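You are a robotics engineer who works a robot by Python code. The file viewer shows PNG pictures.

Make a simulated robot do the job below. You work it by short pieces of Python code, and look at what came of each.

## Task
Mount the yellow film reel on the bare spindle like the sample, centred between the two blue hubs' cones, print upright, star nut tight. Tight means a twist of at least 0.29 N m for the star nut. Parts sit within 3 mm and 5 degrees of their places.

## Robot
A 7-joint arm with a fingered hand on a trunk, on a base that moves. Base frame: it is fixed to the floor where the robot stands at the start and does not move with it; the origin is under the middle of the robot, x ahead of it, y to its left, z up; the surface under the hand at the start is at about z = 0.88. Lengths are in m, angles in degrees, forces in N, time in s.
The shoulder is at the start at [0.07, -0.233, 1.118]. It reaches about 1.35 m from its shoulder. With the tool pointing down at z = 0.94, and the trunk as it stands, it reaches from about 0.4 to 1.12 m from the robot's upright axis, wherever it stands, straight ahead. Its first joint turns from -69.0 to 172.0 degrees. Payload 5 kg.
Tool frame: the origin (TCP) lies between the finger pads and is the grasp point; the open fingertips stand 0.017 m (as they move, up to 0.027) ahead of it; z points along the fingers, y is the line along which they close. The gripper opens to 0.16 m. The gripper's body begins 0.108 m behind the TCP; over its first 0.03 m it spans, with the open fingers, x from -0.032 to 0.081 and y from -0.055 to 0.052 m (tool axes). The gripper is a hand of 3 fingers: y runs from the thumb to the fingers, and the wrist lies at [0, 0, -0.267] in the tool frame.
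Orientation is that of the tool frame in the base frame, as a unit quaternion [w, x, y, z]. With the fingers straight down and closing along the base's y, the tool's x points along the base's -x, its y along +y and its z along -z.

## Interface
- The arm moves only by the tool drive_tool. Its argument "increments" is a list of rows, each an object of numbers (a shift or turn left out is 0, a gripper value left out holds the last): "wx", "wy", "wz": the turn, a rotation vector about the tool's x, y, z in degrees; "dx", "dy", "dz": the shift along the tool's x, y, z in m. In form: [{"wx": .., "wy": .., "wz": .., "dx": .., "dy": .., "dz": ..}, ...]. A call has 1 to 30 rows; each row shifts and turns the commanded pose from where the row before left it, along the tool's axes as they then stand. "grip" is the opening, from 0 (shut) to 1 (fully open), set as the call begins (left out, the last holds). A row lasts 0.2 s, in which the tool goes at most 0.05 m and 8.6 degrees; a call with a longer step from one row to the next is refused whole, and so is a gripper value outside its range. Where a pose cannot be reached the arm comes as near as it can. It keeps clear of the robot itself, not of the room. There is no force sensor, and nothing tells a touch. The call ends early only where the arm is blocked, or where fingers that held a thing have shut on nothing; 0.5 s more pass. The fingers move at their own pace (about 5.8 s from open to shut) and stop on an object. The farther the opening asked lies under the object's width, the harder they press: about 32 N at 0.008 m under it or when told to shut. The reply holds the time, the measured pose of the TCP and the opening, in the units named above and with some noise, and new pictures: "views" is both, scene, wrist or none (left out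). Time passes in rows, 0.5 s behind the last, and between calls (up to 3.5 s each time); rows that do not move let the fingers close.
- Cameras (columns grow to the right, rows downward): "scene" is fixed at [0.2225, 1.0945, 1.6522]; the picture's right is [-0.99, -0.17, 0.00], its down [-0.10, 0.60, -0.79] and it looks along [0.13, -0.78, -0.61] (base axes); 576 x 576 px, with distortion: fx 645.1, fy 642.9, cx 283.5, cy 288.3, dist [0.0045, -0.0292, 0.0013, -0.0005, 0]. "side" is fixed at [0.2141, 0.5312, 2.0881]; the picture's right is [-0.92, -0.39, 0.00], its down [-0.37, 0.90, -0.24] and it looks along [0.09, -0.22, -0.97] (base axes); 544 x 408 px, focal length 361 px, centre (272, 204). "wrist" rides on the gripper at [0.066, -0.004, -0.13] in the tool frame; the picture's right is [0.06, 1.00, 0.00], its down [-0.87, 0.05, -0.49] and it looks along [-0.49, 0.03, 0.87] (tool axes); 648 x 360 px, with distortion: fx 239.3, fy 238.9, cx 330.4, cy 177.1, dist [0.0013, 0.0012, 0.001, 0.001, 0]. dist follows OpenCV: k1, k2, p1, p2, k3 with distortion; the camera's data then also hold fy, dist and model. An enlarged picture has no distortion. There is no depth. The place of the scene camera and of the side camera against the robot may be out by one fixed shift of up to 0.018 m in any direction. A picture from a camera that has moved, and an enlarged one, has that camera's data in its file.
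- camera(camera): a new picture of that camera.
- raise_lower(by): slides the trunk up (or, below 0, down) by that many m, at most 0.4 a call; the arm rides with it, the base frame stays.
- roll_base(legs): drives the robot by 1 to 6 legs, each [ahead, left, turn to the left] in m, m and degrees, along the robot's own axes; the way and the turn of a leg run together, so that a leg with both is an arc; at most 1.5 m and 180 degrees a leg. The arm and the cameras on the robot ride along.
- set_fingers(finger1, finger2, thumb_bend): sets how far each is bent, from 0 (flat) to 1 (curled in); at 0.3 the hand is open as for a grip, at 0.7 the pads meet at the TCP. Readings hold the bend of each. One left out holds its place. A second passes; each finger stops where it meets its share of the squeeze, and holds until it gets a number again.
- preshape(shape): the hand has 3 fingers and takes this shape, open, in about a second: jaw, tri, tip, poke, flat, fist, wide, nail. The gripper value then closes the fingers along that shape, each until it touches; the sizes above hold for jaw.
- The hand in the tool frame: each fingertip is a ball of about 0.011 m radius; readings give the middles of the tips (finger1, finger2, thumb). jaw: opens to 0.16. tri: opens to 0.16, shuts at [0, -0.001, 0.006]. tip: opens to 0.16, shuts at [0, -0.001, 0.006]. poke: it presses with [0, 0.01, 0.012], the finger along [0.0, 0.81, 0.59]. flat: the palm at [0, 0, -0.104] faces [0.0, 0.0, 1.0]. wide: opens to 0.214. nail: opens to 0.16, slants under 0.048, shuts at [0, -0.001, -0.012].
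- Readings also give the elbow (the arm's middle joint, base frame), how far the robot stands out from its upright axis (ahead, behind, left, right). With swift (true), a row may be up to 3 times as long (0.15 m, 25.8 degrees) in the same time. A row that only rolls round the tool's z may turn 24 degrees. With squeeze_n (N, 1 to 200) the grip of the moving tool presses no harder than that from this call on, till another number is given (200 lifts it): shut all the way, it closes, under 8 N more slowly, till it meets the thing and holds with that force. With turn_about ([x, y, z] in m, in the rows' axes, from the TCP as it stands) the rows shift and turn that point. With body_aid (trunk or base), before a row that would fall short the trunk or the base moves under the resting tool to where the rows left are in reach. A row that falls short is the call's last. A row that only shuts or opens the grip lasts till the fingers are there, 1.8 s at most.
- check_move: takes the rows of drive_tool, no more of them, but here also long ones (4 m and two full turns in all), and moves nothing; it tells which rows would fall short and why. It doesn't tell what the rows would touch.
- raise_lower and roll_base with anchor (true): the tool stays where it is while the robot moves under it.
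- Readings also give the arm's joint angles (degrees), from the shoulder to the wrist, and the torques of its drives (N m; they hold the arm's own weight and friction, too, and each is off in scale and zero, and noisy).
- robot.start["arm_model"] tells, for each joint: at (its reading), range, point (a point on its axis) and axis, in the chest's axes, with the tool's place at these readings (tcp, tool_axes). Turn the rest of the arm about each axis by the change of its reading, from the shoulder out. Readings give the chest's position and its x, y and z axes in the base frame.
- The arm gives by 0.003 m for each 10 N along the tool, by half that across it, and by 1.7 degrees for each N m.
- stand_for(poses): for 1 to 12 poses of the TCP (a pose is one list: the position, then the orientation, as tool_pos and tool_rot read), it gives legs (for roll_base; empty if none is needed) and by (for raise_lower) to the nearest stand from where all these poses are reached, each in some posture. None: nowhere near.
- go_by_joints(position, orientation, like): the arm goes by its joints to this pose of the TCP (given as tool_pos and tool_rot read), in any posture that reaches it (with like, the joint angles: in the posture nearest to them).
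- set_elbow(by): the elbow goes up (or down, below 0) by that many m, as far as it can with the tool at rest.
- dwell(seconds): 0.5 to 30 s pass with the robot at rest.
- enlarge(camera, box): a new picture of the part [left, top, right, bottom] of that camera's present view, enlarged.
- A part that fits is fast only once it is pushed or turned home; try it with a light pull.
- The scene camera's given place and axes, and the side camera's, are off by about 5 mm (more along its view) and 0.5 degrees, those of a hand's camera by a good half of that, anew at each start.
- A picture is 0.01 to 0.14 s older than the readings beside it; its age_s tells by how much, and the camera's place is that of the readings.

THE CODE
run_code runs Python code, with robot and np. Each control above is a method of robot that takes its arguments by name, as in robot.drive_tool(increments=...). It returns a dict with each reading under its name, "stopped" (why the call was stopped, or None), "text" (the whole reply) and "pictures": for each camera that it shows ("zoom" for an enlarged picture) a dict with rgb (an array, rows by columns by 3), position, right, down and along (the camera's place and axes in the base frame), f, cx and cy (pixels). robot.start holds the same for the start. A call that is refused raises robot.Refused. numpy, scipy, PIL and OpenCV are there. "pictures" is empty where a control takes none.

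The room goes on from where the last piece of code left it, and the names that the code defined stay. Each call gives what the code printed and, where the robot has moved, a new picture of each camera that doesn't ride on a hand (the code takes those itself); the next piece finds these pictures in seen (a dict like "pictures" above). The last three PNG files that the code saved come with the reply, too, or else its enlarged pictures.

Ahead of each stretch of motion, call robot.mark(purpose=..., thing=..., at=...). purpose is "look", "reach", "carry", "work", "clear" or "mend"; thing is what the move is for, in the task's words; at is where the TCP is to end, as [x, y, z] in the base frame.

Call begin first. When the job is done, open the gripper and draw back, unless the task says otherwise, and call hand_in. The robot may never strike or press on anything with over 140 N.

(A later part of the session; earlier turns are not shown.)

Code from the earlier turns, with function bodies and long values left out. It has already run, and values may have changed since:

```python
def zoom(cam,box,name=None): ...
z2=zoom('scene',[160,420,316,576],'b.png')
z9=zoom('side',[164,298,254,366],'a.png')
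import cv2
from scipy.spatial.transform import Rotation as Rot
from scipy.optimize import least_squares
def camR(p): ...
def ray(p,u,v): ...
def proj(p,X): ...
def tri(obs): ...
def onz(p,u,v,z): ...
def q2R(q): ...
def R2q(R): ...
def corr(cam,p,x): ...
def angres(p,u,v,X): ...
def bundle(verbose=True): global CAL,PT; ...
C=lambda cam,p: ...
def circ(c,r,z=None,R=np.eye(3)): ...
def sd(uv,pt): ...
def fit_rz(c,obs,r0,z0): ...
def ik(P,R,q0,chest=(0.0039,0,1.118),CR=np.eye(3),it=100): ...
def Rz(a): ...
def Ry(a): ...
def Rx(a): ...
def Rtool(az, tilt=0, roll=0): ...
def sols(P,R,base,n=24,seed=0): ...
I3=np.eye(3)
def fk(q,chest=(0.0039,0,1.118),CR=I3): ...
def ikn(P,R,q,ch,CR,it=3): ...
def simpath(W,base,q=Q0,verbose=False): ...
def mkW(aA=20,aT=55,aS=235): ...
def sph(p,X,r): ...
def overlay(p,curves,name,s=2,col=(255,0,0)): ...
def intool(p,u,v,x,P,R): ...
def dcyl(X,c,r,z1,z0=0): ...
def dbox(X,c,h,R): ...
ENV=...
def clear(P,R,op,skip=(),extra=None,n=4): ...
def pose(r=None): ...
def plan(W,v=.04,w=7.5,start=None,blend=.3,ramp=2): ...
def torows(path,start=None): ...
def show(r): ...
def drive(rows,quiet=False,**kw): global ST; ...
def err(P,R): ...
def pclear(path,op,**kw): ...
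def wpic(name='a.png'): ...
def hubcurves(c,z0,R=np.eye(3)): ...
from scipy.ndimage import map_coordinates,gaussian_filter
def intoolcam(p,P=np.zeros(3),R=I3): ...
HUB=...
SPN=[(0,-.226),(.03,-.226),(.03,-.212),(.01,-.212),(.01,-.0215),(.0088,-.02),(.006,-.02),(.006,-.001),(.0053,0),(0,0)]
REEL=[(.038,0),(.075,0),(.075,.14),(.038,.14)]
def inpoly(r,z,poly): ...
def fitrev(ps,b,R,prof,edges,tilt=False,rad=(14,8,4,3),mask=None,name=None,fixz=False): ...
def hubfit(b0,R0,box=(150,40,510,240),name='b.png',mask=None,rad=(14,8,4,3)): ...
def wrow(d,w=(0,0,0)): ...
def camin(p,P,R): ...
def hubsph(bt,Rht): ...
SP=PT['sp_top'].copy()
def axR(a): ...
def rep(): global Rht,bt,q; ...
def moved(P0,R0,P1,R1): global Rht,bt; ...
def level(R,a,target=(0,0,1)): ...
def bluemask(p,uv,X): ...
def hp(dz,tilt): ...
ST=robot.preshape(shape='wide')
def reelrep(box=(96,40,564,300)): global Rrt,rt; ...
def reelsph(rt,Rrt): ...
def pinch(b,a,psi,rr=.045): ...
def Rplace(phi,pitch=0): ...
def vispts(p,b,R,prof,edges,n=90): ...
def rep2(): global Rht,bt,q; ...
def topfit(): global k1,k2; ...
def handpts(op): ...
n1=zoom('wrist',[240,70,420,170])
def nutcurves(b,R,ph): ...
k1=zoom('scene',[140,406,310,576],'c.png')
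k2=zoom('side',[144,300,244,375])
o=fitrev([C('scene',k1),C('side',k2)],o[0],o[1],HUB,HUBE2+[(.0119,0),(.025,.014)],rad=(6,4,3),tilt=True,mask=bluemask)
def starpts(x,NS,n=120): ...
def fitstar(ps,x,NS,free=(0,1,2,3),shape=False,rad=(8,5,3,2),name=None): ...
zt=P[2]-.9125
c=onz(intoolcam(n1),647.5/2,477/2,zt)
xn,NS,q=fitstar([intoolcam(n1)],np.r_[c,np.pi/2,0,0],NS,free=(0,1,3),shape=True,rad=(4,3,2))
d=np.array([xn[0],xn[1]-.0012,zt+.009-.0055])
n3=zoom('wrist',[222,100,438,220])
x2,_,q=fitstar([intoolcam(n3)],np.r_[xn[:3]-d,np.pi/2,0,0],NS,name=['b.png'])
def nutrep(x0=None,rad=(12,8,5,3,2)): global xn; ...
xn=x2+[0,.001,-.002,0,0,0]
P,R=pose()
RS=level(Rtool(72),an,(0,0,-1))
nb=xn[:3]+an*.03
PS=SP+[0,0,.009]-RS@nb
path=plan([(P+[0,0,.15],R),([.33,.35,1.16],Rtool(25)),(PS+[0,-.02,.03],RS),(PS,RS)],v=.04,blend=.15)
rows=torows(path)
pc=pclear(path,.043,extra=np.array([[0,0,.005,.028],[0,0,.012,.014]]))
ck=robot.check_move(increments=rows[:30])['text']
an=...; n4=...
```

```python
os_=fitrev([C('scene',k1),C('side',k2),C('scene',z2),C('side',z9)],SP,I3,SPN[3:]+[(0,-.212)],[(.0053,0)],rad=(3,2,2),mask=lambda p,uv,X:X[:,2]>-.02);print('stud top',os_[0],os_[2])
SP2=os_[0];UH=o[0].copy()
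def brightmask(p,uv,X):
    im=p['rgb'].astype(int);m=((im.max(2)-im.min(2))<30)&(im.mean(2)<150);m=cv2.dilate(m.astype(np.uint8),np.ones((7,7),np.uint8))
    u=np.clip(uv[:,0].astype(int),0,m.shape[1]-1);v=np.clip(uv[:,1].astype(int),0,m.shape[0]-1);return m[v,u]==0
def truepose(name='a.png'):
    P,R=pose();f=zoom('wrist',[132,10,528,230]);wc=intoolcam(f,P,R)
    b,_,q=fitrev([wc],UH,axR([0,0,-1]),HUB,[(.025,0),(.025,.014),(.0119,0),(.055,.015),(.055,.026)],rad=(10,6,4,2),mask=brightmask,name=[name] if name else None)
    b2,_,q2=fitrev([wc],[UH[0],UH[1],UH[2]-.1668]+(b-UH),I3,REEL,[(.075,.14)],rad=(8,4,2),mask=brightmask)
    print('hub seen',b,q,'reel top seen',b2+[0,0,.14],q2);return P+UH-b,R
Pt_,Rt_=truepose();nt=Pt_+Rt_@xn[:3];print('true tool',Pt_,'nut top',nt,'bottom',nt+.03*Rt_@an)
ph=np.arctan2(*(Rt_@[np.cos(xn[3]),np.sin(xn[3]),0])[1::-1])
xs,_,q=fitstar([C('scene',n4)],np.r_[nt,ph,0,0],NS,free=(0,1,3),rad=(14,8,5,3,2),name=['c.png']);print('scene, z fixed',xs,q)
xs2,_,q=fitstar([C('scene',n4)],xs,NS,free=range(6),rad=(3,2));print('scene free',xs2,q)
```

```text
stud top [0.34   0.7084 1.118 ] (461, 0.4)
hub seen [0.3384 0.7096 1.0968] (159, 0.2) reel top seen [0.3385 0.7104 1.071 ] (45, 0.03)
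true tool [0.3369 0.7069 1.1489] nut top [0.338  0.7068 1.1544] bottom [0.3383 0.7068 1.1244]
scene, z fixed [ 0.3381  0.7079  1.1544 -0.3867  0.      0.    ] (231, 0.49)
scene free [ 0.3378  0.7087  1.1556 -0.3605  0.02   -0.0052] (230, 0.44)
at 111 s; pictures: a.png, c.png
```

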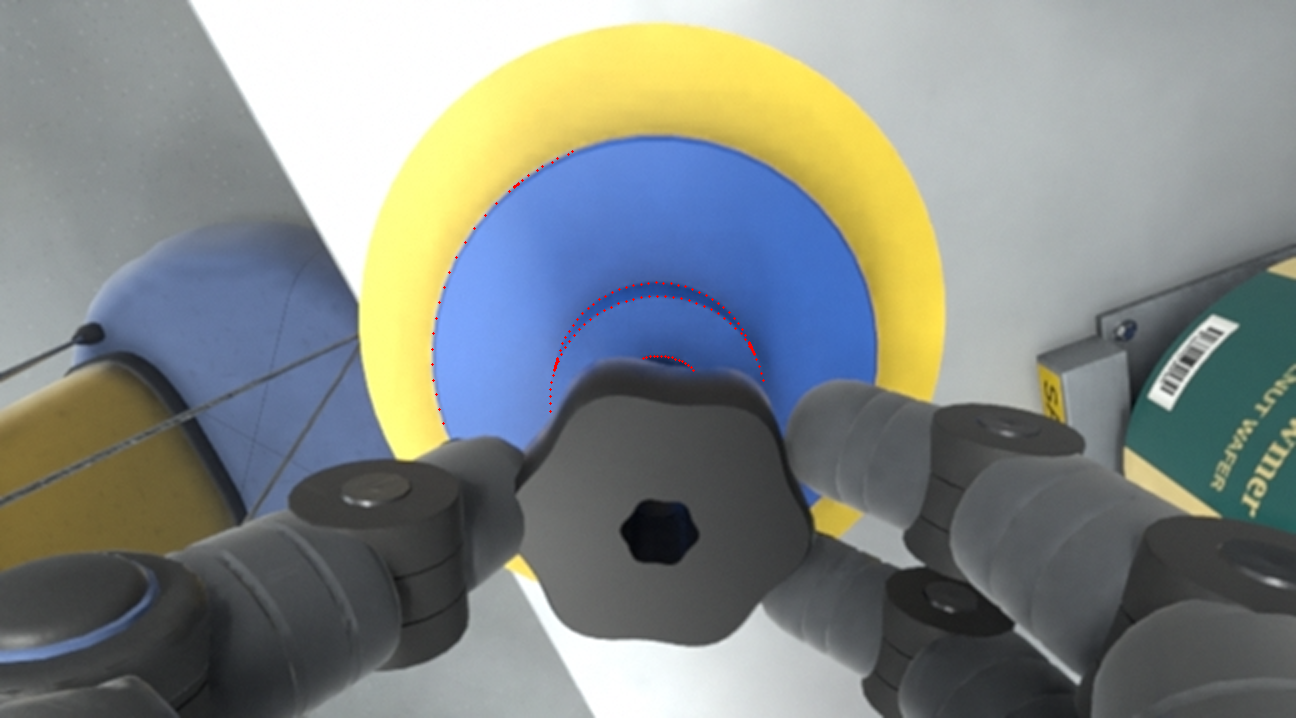

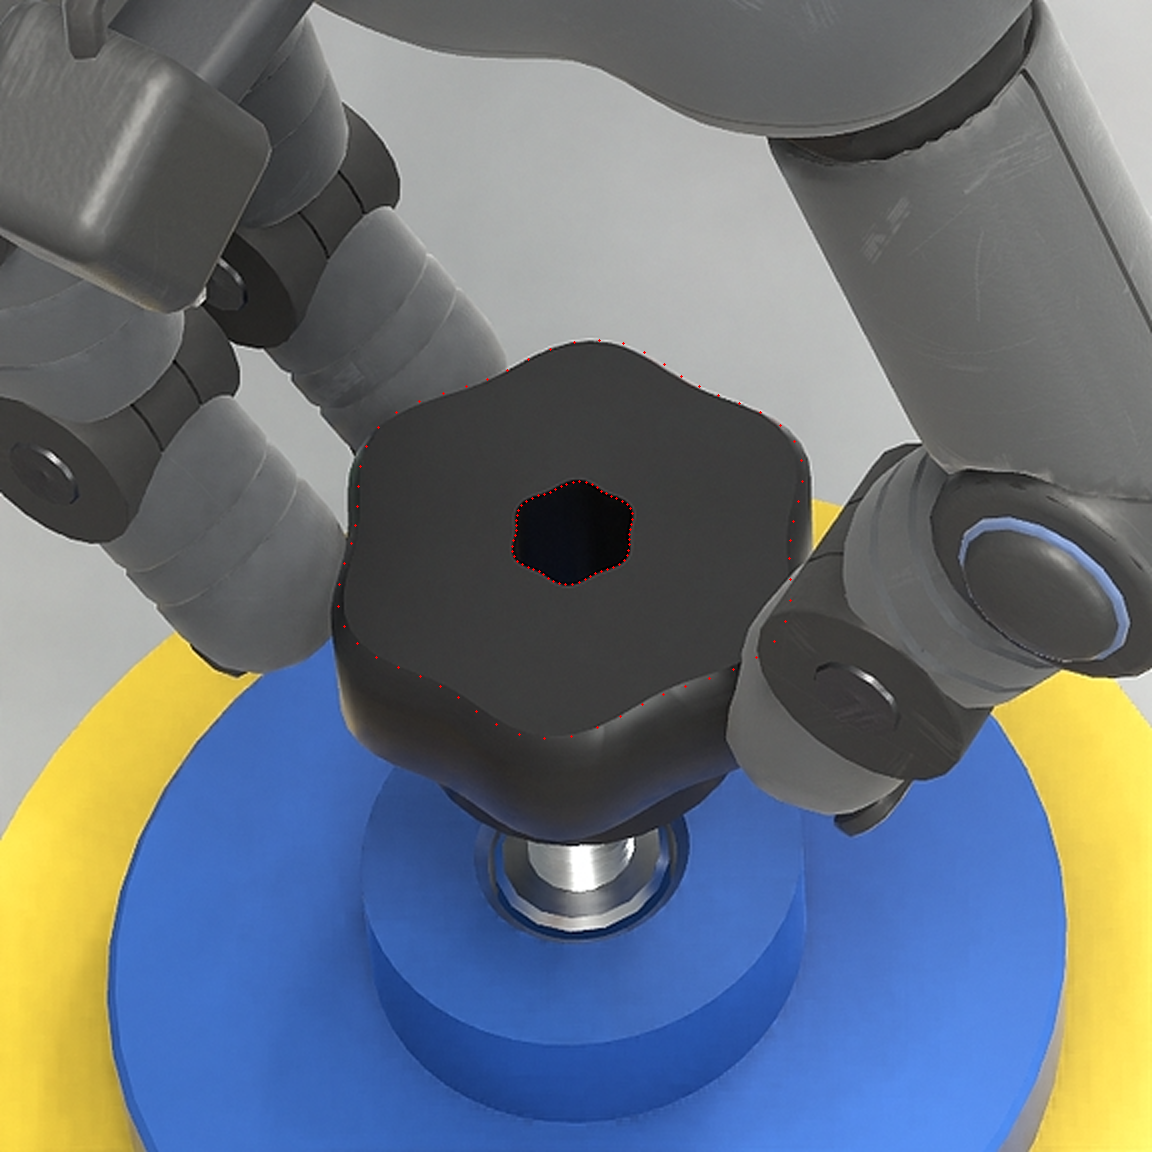

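```python
def truepose(name=None):
    P,R=pose();f=zoom('wrist',[96,0,564,260]);wc=intoolcam(f,P,R)
    b,_,q=fitrev([wc],UH,axR([0,0,-1]),HUB,[(.025,0),(.025,.014),(.0545,.0143)],rad=(10,6,4,2),mask=brightmask,name=[name] if name else None)
    b2,_,q2=fitrev([wc],[UH[0],UH[1],UH[2]-.1668]+(b-UH),I3,REEL,[(.075,.14)],rad=(8,4,2),mask=brightmask)
    return P+np.array([.3397,.7097,1.0722])-(b2+[0,0,.14]),R
def status(full=True):
    global an,Pt_,Rt_,nt,n4
    an=nutrep();Pt_,Rt_=truepose();nt=Pt_+Rt_@xn[:3];print('true tool',Pt_,'nut top',nt,'off axis mm',np.round((nt-SP2)[:2]*1000,1),'tool z',Rt_[:,2])
    n4=zoom('scene',[160,400,290,530],'a.png')
drive([wrow([.0012,.0009,-.002]),wrow([.0005,.0003,-.002]),wrow([0,0,-.002]),wrow([0,0,-.002]),wrow([0,0,-.002])]);status()
```

```text
{'stopped': None, 'time_s': 112.6, 'tool_pos': [0.3395, 0.7097, 1.1376], 'gripper_width': 0.0422, 'bend': [0.59, 0.6, 0.6], 'fingertips': [[0.0151, 0.0317, 0.0063], [-0.0154, 0.0308, 0.0061], [0.0007, -0.0311, 0.0051]], 'joint angles': [107.4, -3.3, -110.2, 98.6, -68.0, 12.9, -150.7], 'joint torques': [43.91, 4.35, 18.24, -8.14, -0.02, 1.07, -0.23]}
nut top in tool [ 0.0002  0.0006 -0.0054] phase 92.6 tilt [0.27 0.14] (231, 0.25) world [0.34   0.7098 1.143 ] [ 0.0149 -0.0149 -0.9998]
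true tool [0.339  0.7093 1.1386] nut top [0.3395 0.7094 1.1439] off axis mm [-0.5  1. ] tool z [ 0.0185 -0.0187 -0.9997]
at 113 s; pictures: scene, side, b.png, a.png
```

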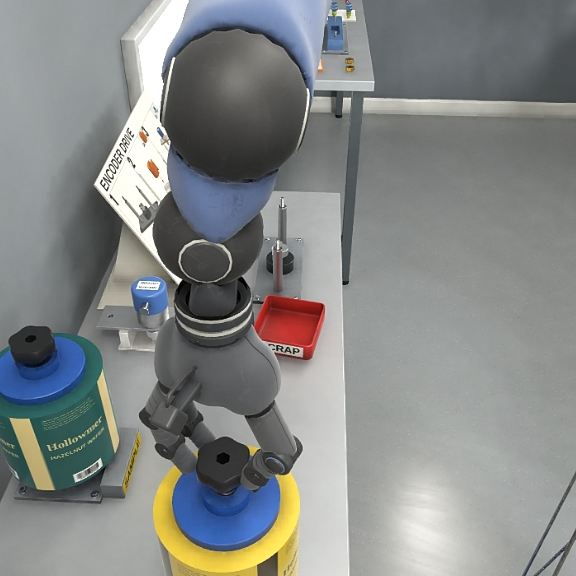

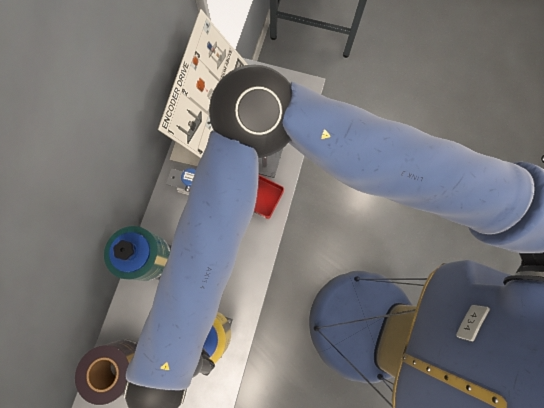

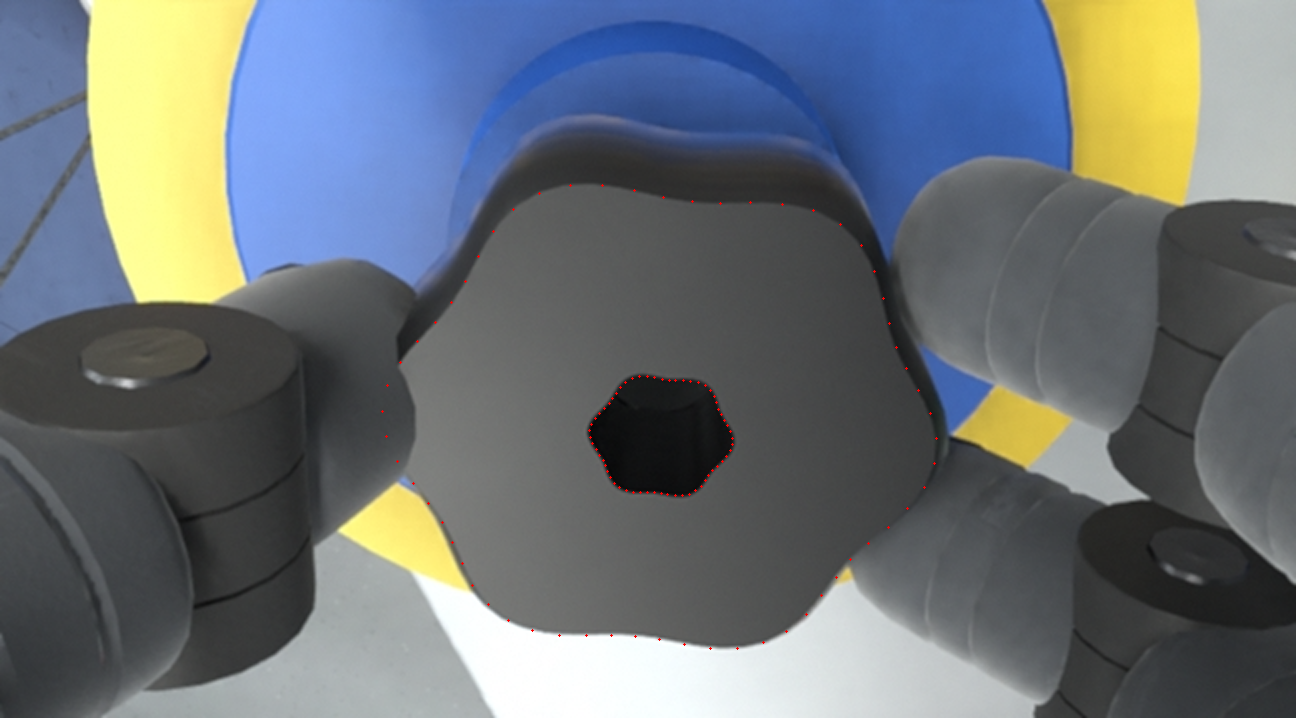

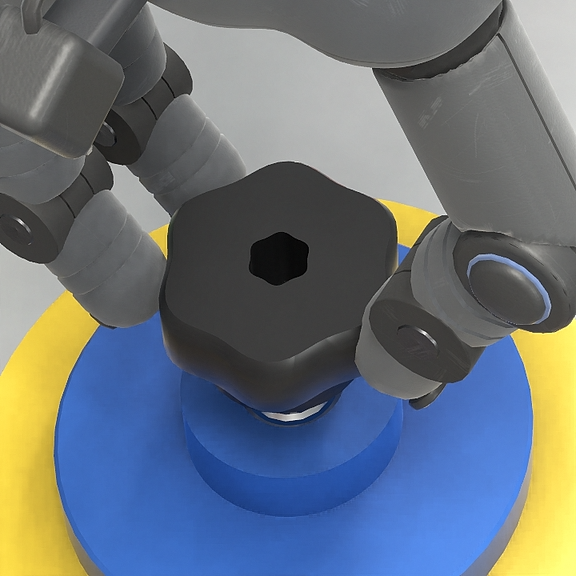

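```python
P,R=pose();Rn=level(R,np.array([0,0,1.]),(0,0,-1));wv=np.degrees(Rot.from_matrix(R.T@Rn).as_rotvec())*.9;print(wv)
row={'wx':wv[0]/2,'wy':wv[1]/2,'dz':.0015}
drive([row,row],turn_about=[0,.0006,.021]);status()
```

```text
[1.205  0.6231 0.    ]
{'stopped': None, 'time_s': 113.5, 'tool_pos': [0.3394, 0.7105, 1.1344], 'gripper_width': 0.0421, 'bend': [0.59, 0.6, 0.6], 'fingertips': [[0.0151, 0.0317, 0.0063], [-0.0154, 0.0308, 0.0061], [0.0007, -0.0311, 0.0051]], 'joint angles': [106.9, -2.8, -110.2, 98.4, -67.4, 13.4, -151.3], 'joint torques': [44.08, 4.62, 20.08, -7.14, -0.16, 1.18, -0.22]}
nut top in tool [ 0.0002  0.0005 -0.0054] phase 92.7 tilt [0.11 0.34] (232, 0.24) world [0.3399 0.7106 1.1398] [ 0.0019  0.0002 -1.    ]
true tool [0.3395 0.7089 1.1353] nut top [0.34   0.7089 1.1407] off axis mm [0.1 0.5] tool z [ 0.0019 -0.006  -1.    ]
at 113 s; pictures: scene, side, b.png, a.png
```

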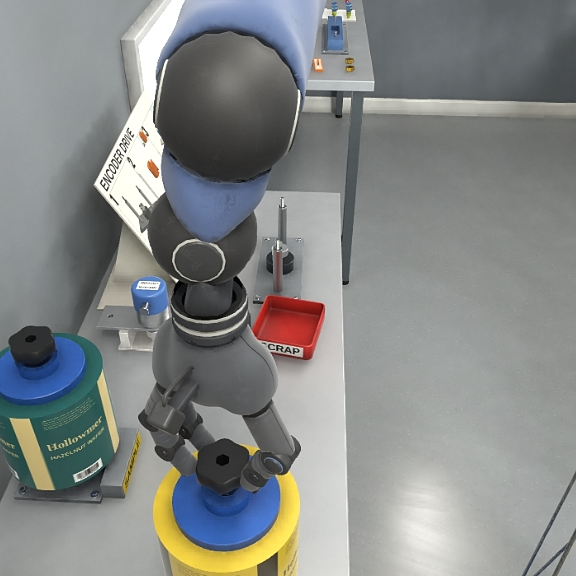

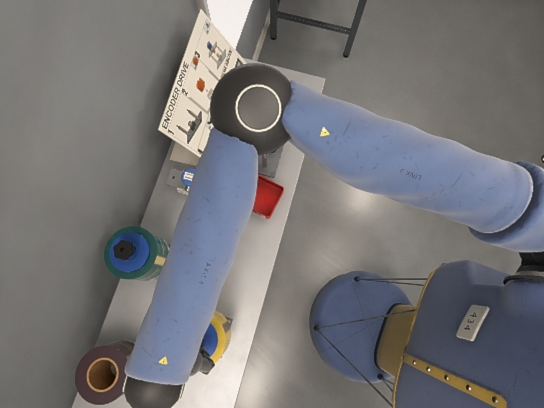

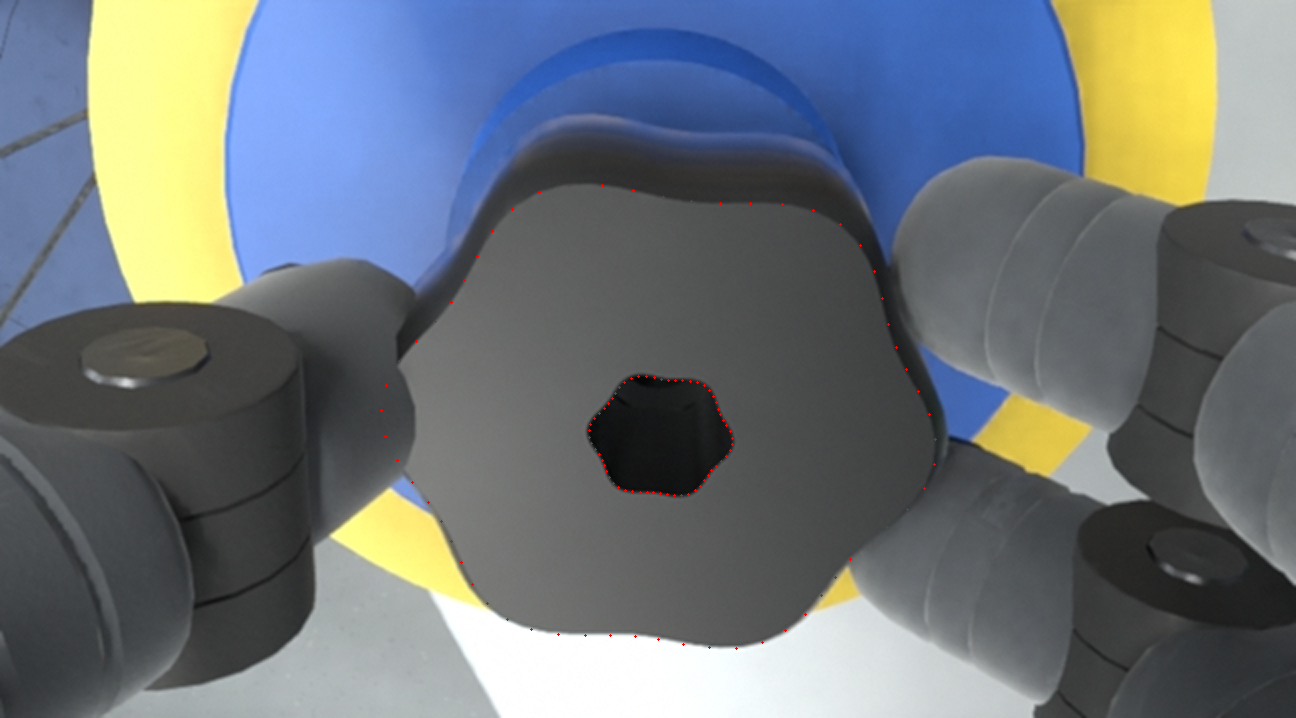

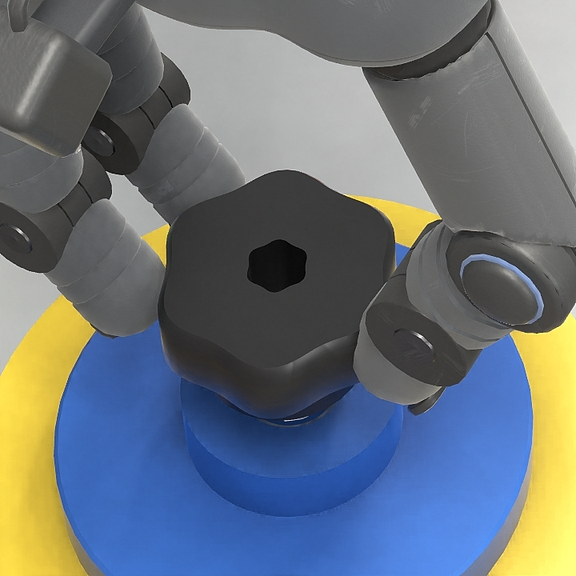

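```python
for i in range(3):
    z0=nt[2];drive([{'dz':.002},{'dz':.002}]);status()
    print('went',round((z0-nt[2])*1000,1))
    if z0-nt[2]<.0032:break
```

```text
{'stopped': None, 'time_s': 114.1, 'tool_pos': [0.3398, 0.7082, 1.1325], 'gripper_width': 0.0421, 'bend': [0.59, 0.6, 0.6], 'fingertips': [[0.0151, 0.0317, 0.0063], [-0.0154, 0.0308, 0.0061], [0.0007, -0.0311, 0.0051]], 'joint angles': [106.6, -2.8, -110.3, 98.3, -67.3, 13.1, -151.4], 'joint torques': [44.32, 5.4, 19.66, -6.82, -0.02, 0.99, -0.23]}
nut top in tool [ 0.0002  0.0005 -0.0054] phase 92.7 tilt [ 0.23 -0.07] (232, 0.25) world [0.3403 0.7083 1.1379] [-0.0023 -0.006  -1.    ]
true tool [0.3394 0.7085 1.1321] nut top [0.3399 0.7086 1.1375] off axis mm [-0.   0.2] tool z [ 0.0019 -0.006  -1.    ]
went 3.2
at 114 s; pictures: scene, side, b.png, a.png
```

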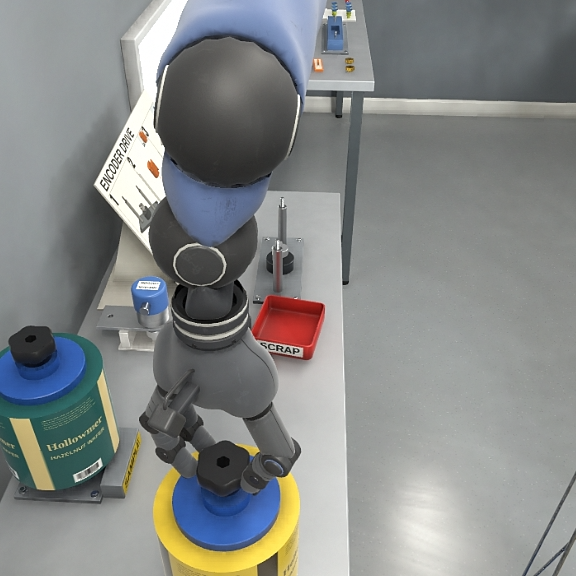

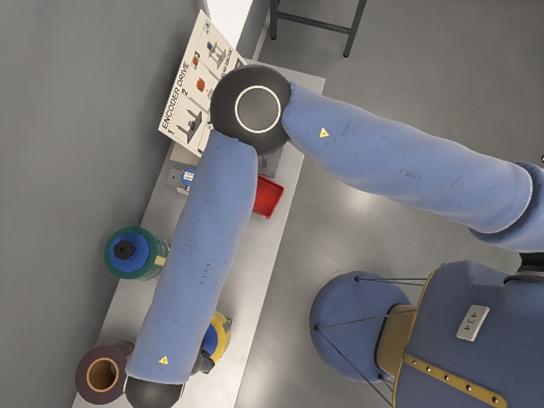

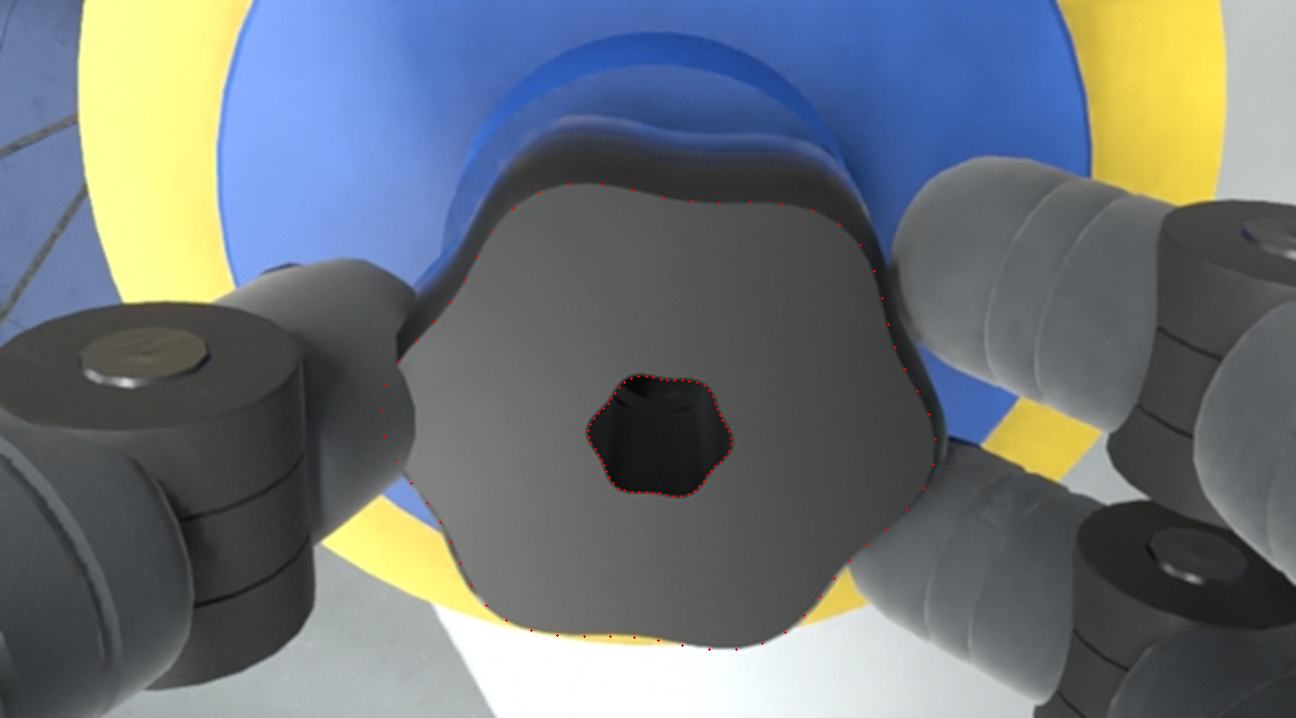

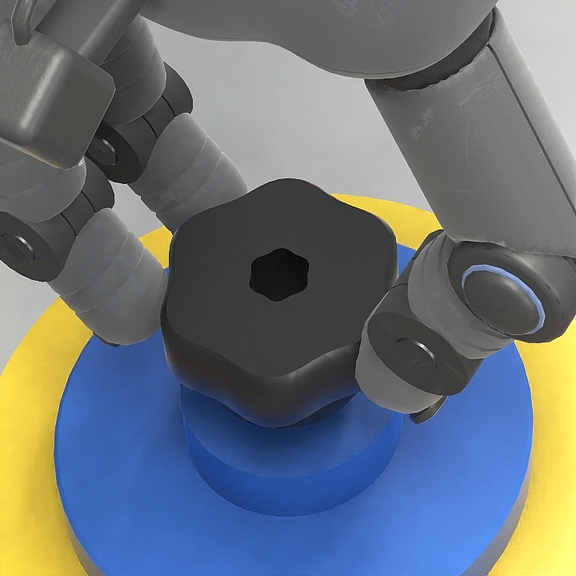

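```python
for i in range(3):
    z0=nt[2];drive([{'dz':.0015},{'dz':.0015}]);status()
    print('went',round((z0-nt[2])*1000,1))
    if z0-nt[2]<.002 or xn[2]<-.0057:break
```

```text
{'stopped': None, 'time_s': 114.8, 'tool_pos': [0.3395, 0.7089, 1.1299], 'gripper_width': 0.0417, 'bend': [0.59, 0.6, 0.6], 'fingertips': [[0.0151, 0.0317, 0.0063], [-0.0154, 0.0308, 0.0061], [0.0007, -0.0311, 0.0051]], 'joint angles': [106.5, -2.7, -110.4, 98.3, -67.2, 13.0, -151.4], 'joint torques': [43.6, 4.58, 18.87, -8.22, 0.04, 1.03, -0.11]}
nut top in tool [ 0.0001  0.0004 -0.0055] phase 92.8 tilt [0.33 0.87] (232, 0.25) world [0.3399 0.7089 1.1354] [-0.0006  0.0091 -1.    ]
true tool [0.3394 0.708  1.1306] nut top [0.3398 0.708  1.1361] off axis mm [-0.2 -0.4] tool z [ 0.0003 -0.0072 -1.    ]
went 1.4
at 115 s; pictures: scene, side, b.png, a.png
```

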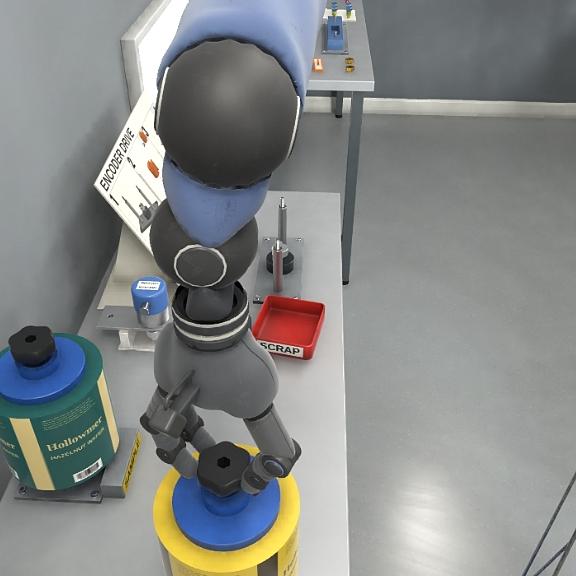

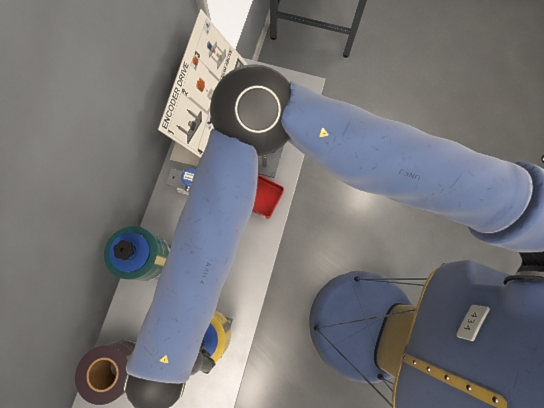

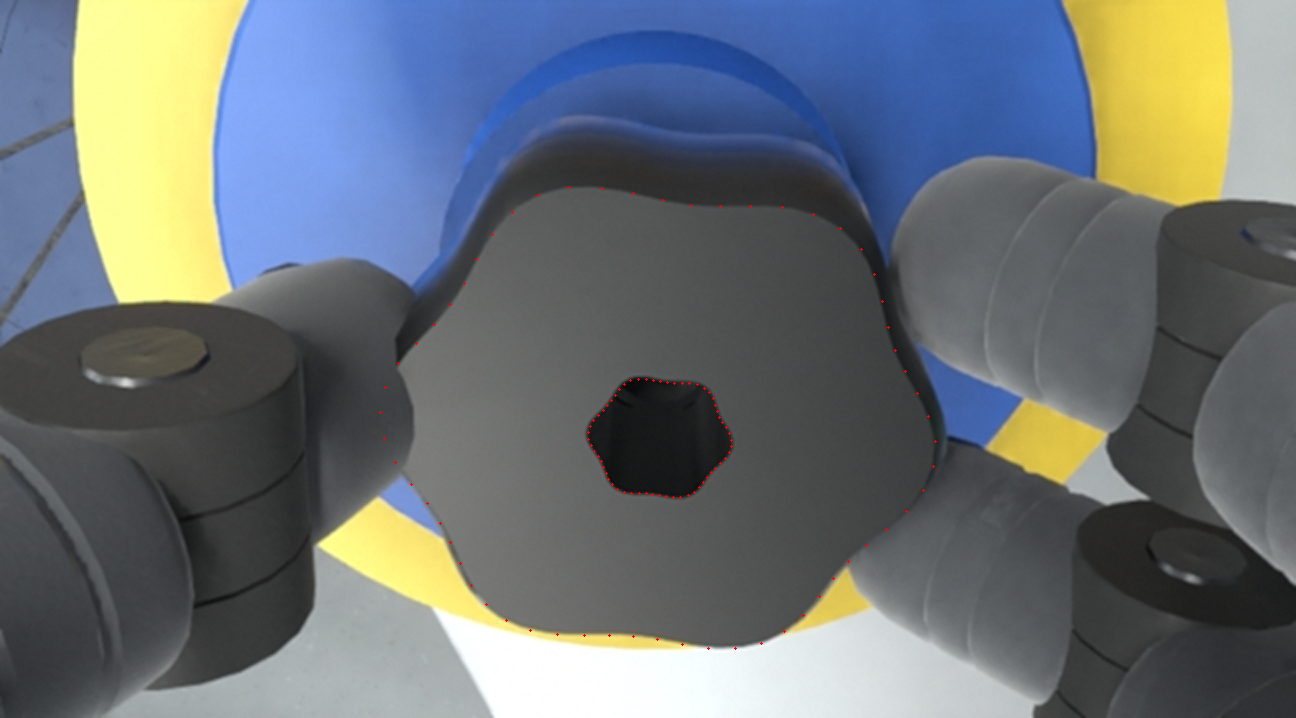

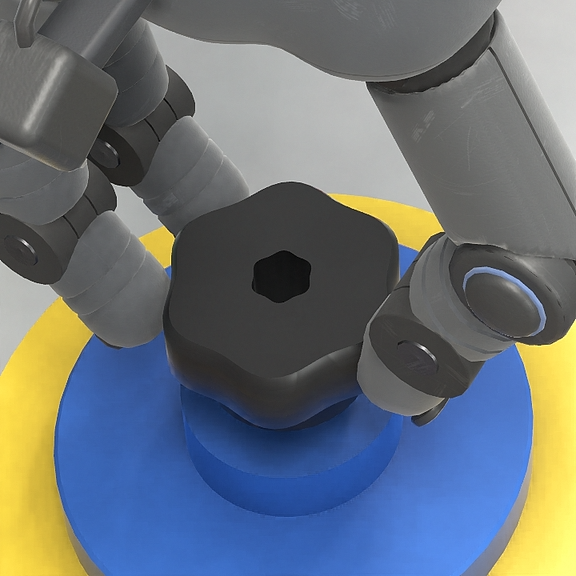

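```python
robot.mark(purpose='work',thing='star nut',at=[.34,.7084,1.123])
def scenez(z0):
    P,R=pose();ph=np.arctan2(*(R@[np.cos(xn[3]),np.sin(xn[3]),0])[1::-1])
    xs,_,q=fitstar([C('scene',n4)],np.r_[SP2[:2],z0,ph,0,0],NS,free=(0,2,3),rad=(10,6,3,2));print('scene nut',xs[:3],round(np.degrees(xs[3])%60,1),q);return xs
scenez(nt[2])
def turnrows(total,feed,step=21):
    n=int(np.ceil(abs(total)/step))+2;k=np.arange(n)+.5;v=np.minimum(1,np.minimum(k,n-k)/2);v/=v.sum()
    return [{'wz':float(total*a),'dz':float(feed*a)} for a in v]
rows=turnrows(300,.002);r0=wrow([0,.0002,0],[.25,0,0])
for k in('dx','dy','wx','wy'):rows[0][k]=r0[k]
print(robot.check_move(increments=rows)['text'])
drive(rows,turn_about=[.0001,.0005,.01]);status();scenez(nt[2])
```

```text
scene nut [0.34   0.7084 1.1357] 37.2 (227, 0.49)
every row is in reach
fingertips at the last pose, as now bent (base frame): [[0.354, 0.742, 1.12], [0.373, 0.719, 1.12], [0.317, 0.689, 1.121]]
{'stopped': None, 'time_s': 118.6, 'tool_pos': [0.3397, 0.7082, 1.1285], 'gripper_width': 0.0416, 'bend': [0.6, 0.6, 0.6], 'fingertips': [[0.0151, 0.0317, 0.0063], [-0.0154, 0.0308, 0.0061], [0.0002, -0.0316, 0.0052]], 'joint angles': [104.6, -1.8, -108.4, 98.0, -69.4, 11.9, 147.7], 'joint torques': [43.37, 4.55, 17.53, -7.04, 0.32, 0.28, -0.34]}
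nut top in tool [-0.      0.     -0.0057] phase 92.4 tilt [-0.73  0.71] (215, 0.26) world [0.3397 0.7082 1.1342] [ 0.0001  0.0204 -0.9998]
true tool [0.3399 0.7076 1.1287] nut top [0.3399 0.7076 1.1343] off axis mm [-0.1 -0.8] tool z [-0.001   0.0026 -1.    ]
scene nut [0.34   0.7084 1.1342] 42.6 (220, 0.45)
at 119 s; pictures: scene, side, b.png, a.png
```

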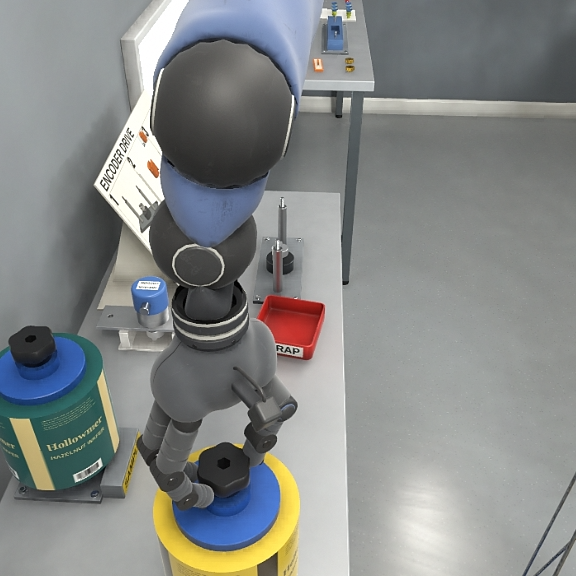

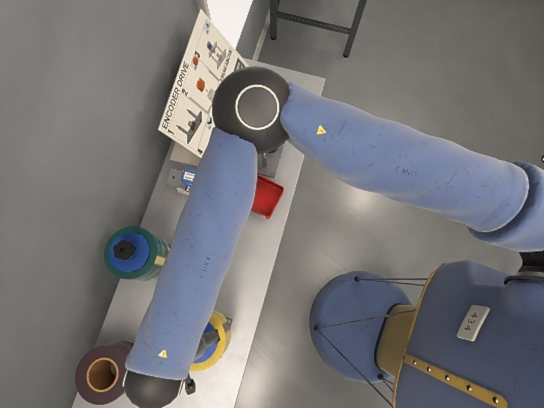

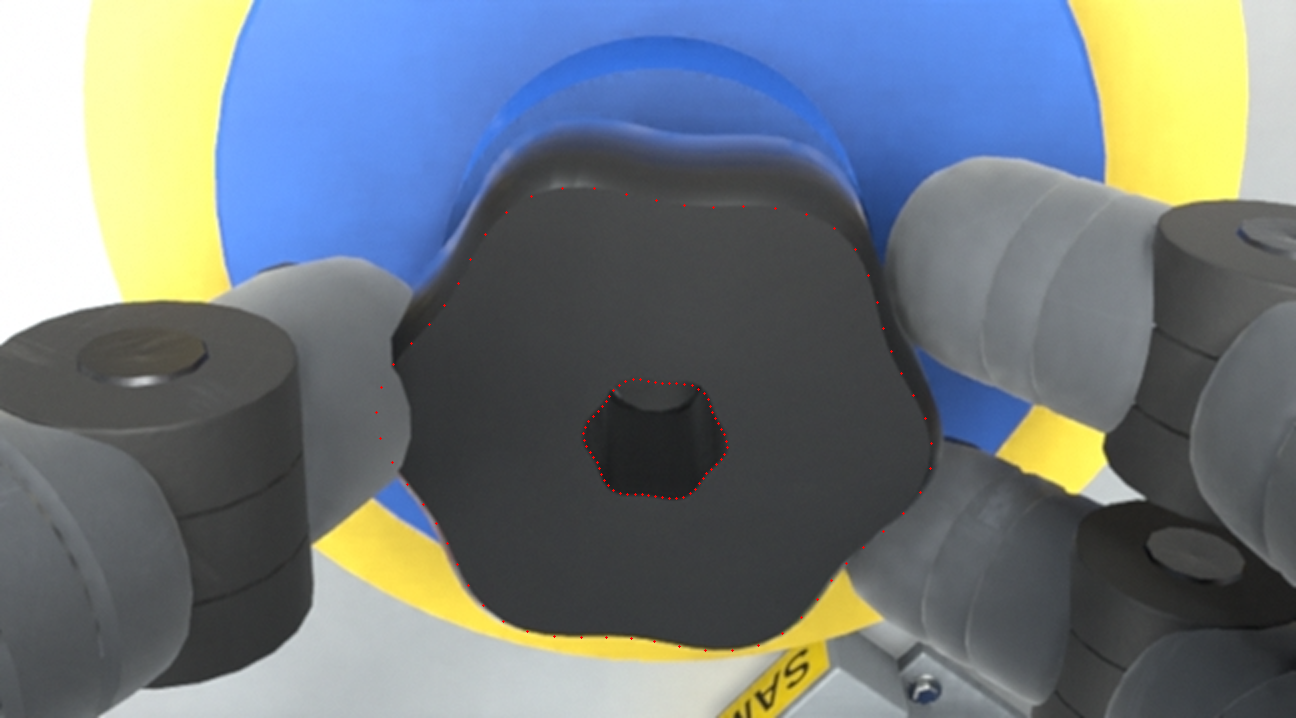

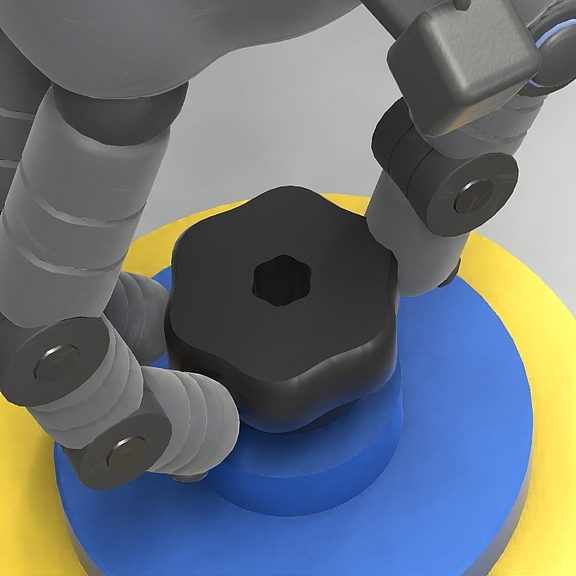

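```python
def windback(total=300):
    drive([{}]+turnrows(-total,0,23),grip=.31);status();return scenez(nt[2])
xs=windback()
```

```text
{'stopped': None, 'time_s': 124.0, 'tool_pos': [0.3406, 0.7093, 1.1252], 'gripper_width': 0.0661, 'bend': [0.54, 0.54, 0.53], 'fingertips': [[0.0145, 0.044, 0.0064], [-0.0154, 0.0437, 0.0058], [0.0003, -0.0451, 0.0051]], 'joint angles': [125.3, -13.5, -133.9, 101.6, -32.9, 24.2, -137.9], 'joint torques': [39.53, 13.07, 8.71, -10.58, -0.19, 1.25, -0.29]}
nut top in tool [-0.0006 -0.0002 -0.0077] phase 92.7 tilt [0.19 0.24] (240, 0.25) world [0.3402 0.7088 1.1329] [-0.0014  0.0078 -1.    ]
true tool [0.34   0.7085 1.1266] nut top [0.3396 0.708  1.1343] off axis mm [-0.3 -0.3] tool z [ 0.0004  0.0028 -1.    ]
scene nut [0.34   0.7084 1.1342] 36.9 (233, 0.45)
at 124 s; pictures: scene, side, b.png, a.png
```

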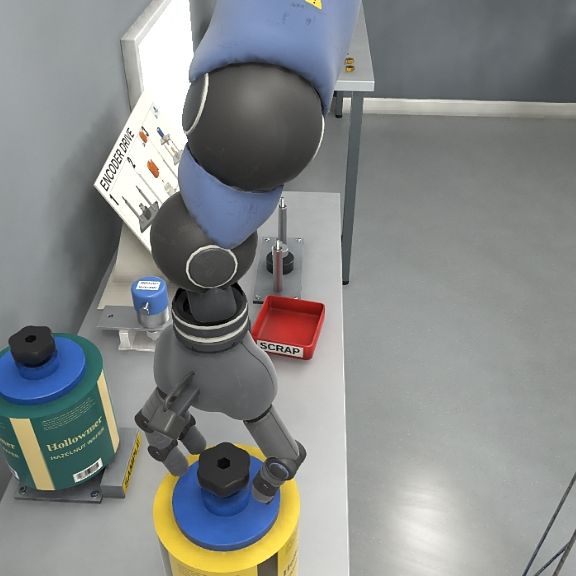

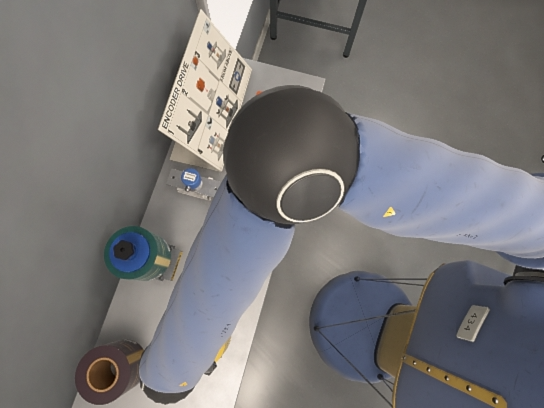

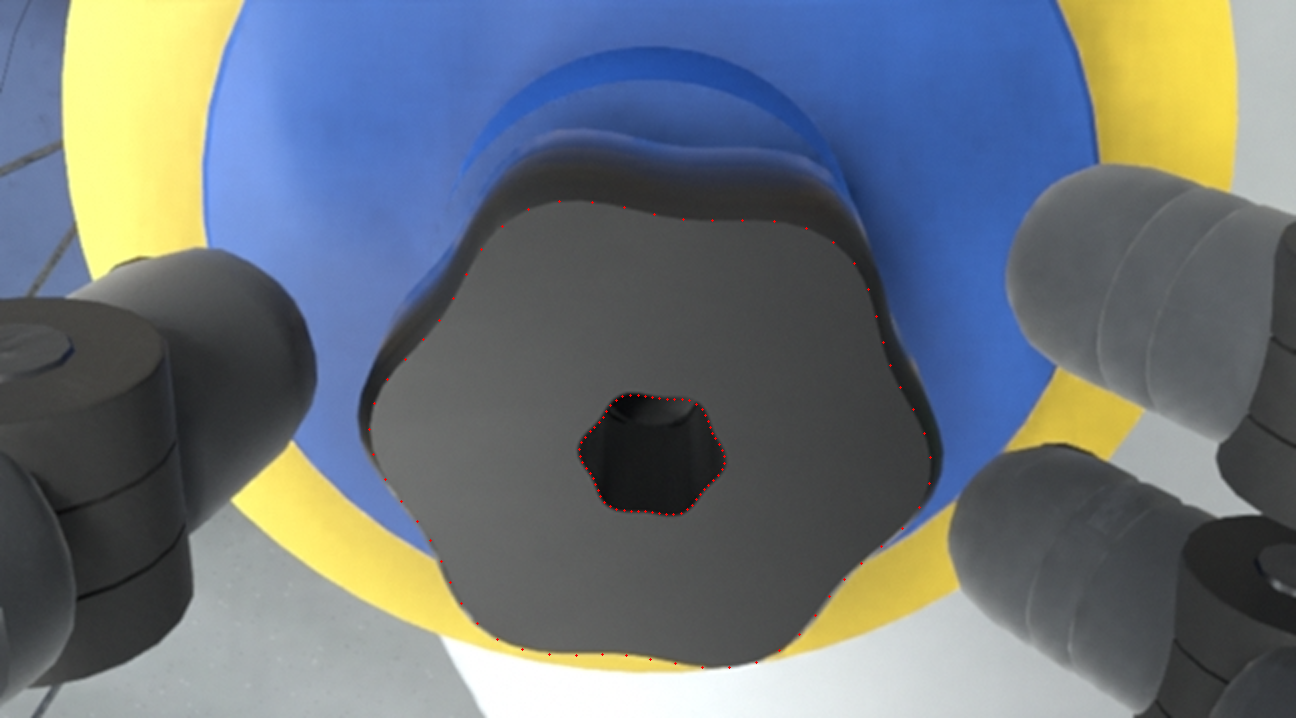

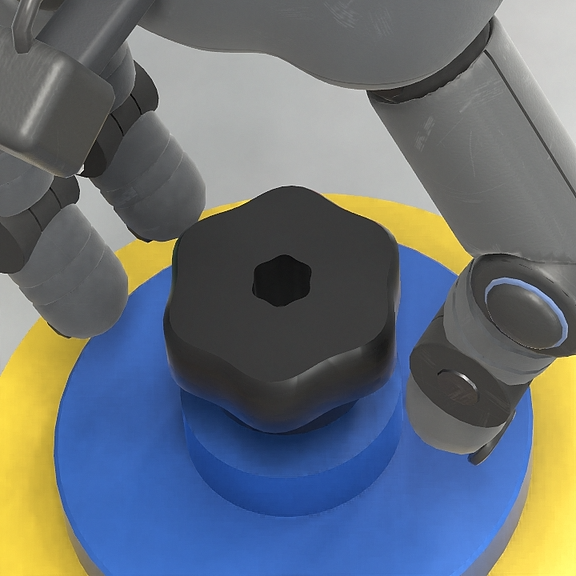

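```python
def stroke(total=300,feed=.0015,sq=20,step=21):
    r0={'dx':float(xn[0]),'dy':float(xn[1]-.0003),'dz':float(xn[2]+.0052)}
    drive([r0,{},{},{},{}]+turnrows(total,feed,step),grip=0,squeeze_n=sq,turn_about=[0,.0003,.01]);xn[2]=-.0054;status();return scenez(nt[2])
xs=stroke()
```

```text
{'stopped': None, 'time_s': 128.8, 'tool_pos': [0.3401, 0.7085, 1.1263], 'gripper_width': 0.0412, 'bend': [0.6, 0.6, 0.6], 'fingertips': [[0.015, 0.0306, 0.0058], [-0.0148, 0.0318, 0.006], [0.0001, -0.0303, 0.0048]], 'joint angles': [104.5, -1.8, -108.3, 98.0, -69.5, 11.7, 147.9], 'joint torques': [46.06, 6.61, 17.74, -7.99, -0.8, -0.17, -0.38]}
nut top in tool [-0.001   0.0003 -0.0049] phase 91.0 tilt [-0.71  1.04] (204, 0.25) world [0.341  0.708  1.1312] [-0.0074  0.0217 -0.9997]
true tool [0.3394 0.7082 1.1281] nut top [0.3403 0.7077 1.133 ] off axis mm [ 0.4 -0.7] tool z [-0.0045 -0.0002 -1.    ]
scene nut [0.34   0.7084 1.1328] 44.0 (223, 0.47)
at 129 s; pictures: scene, side, b.png, a.png
```

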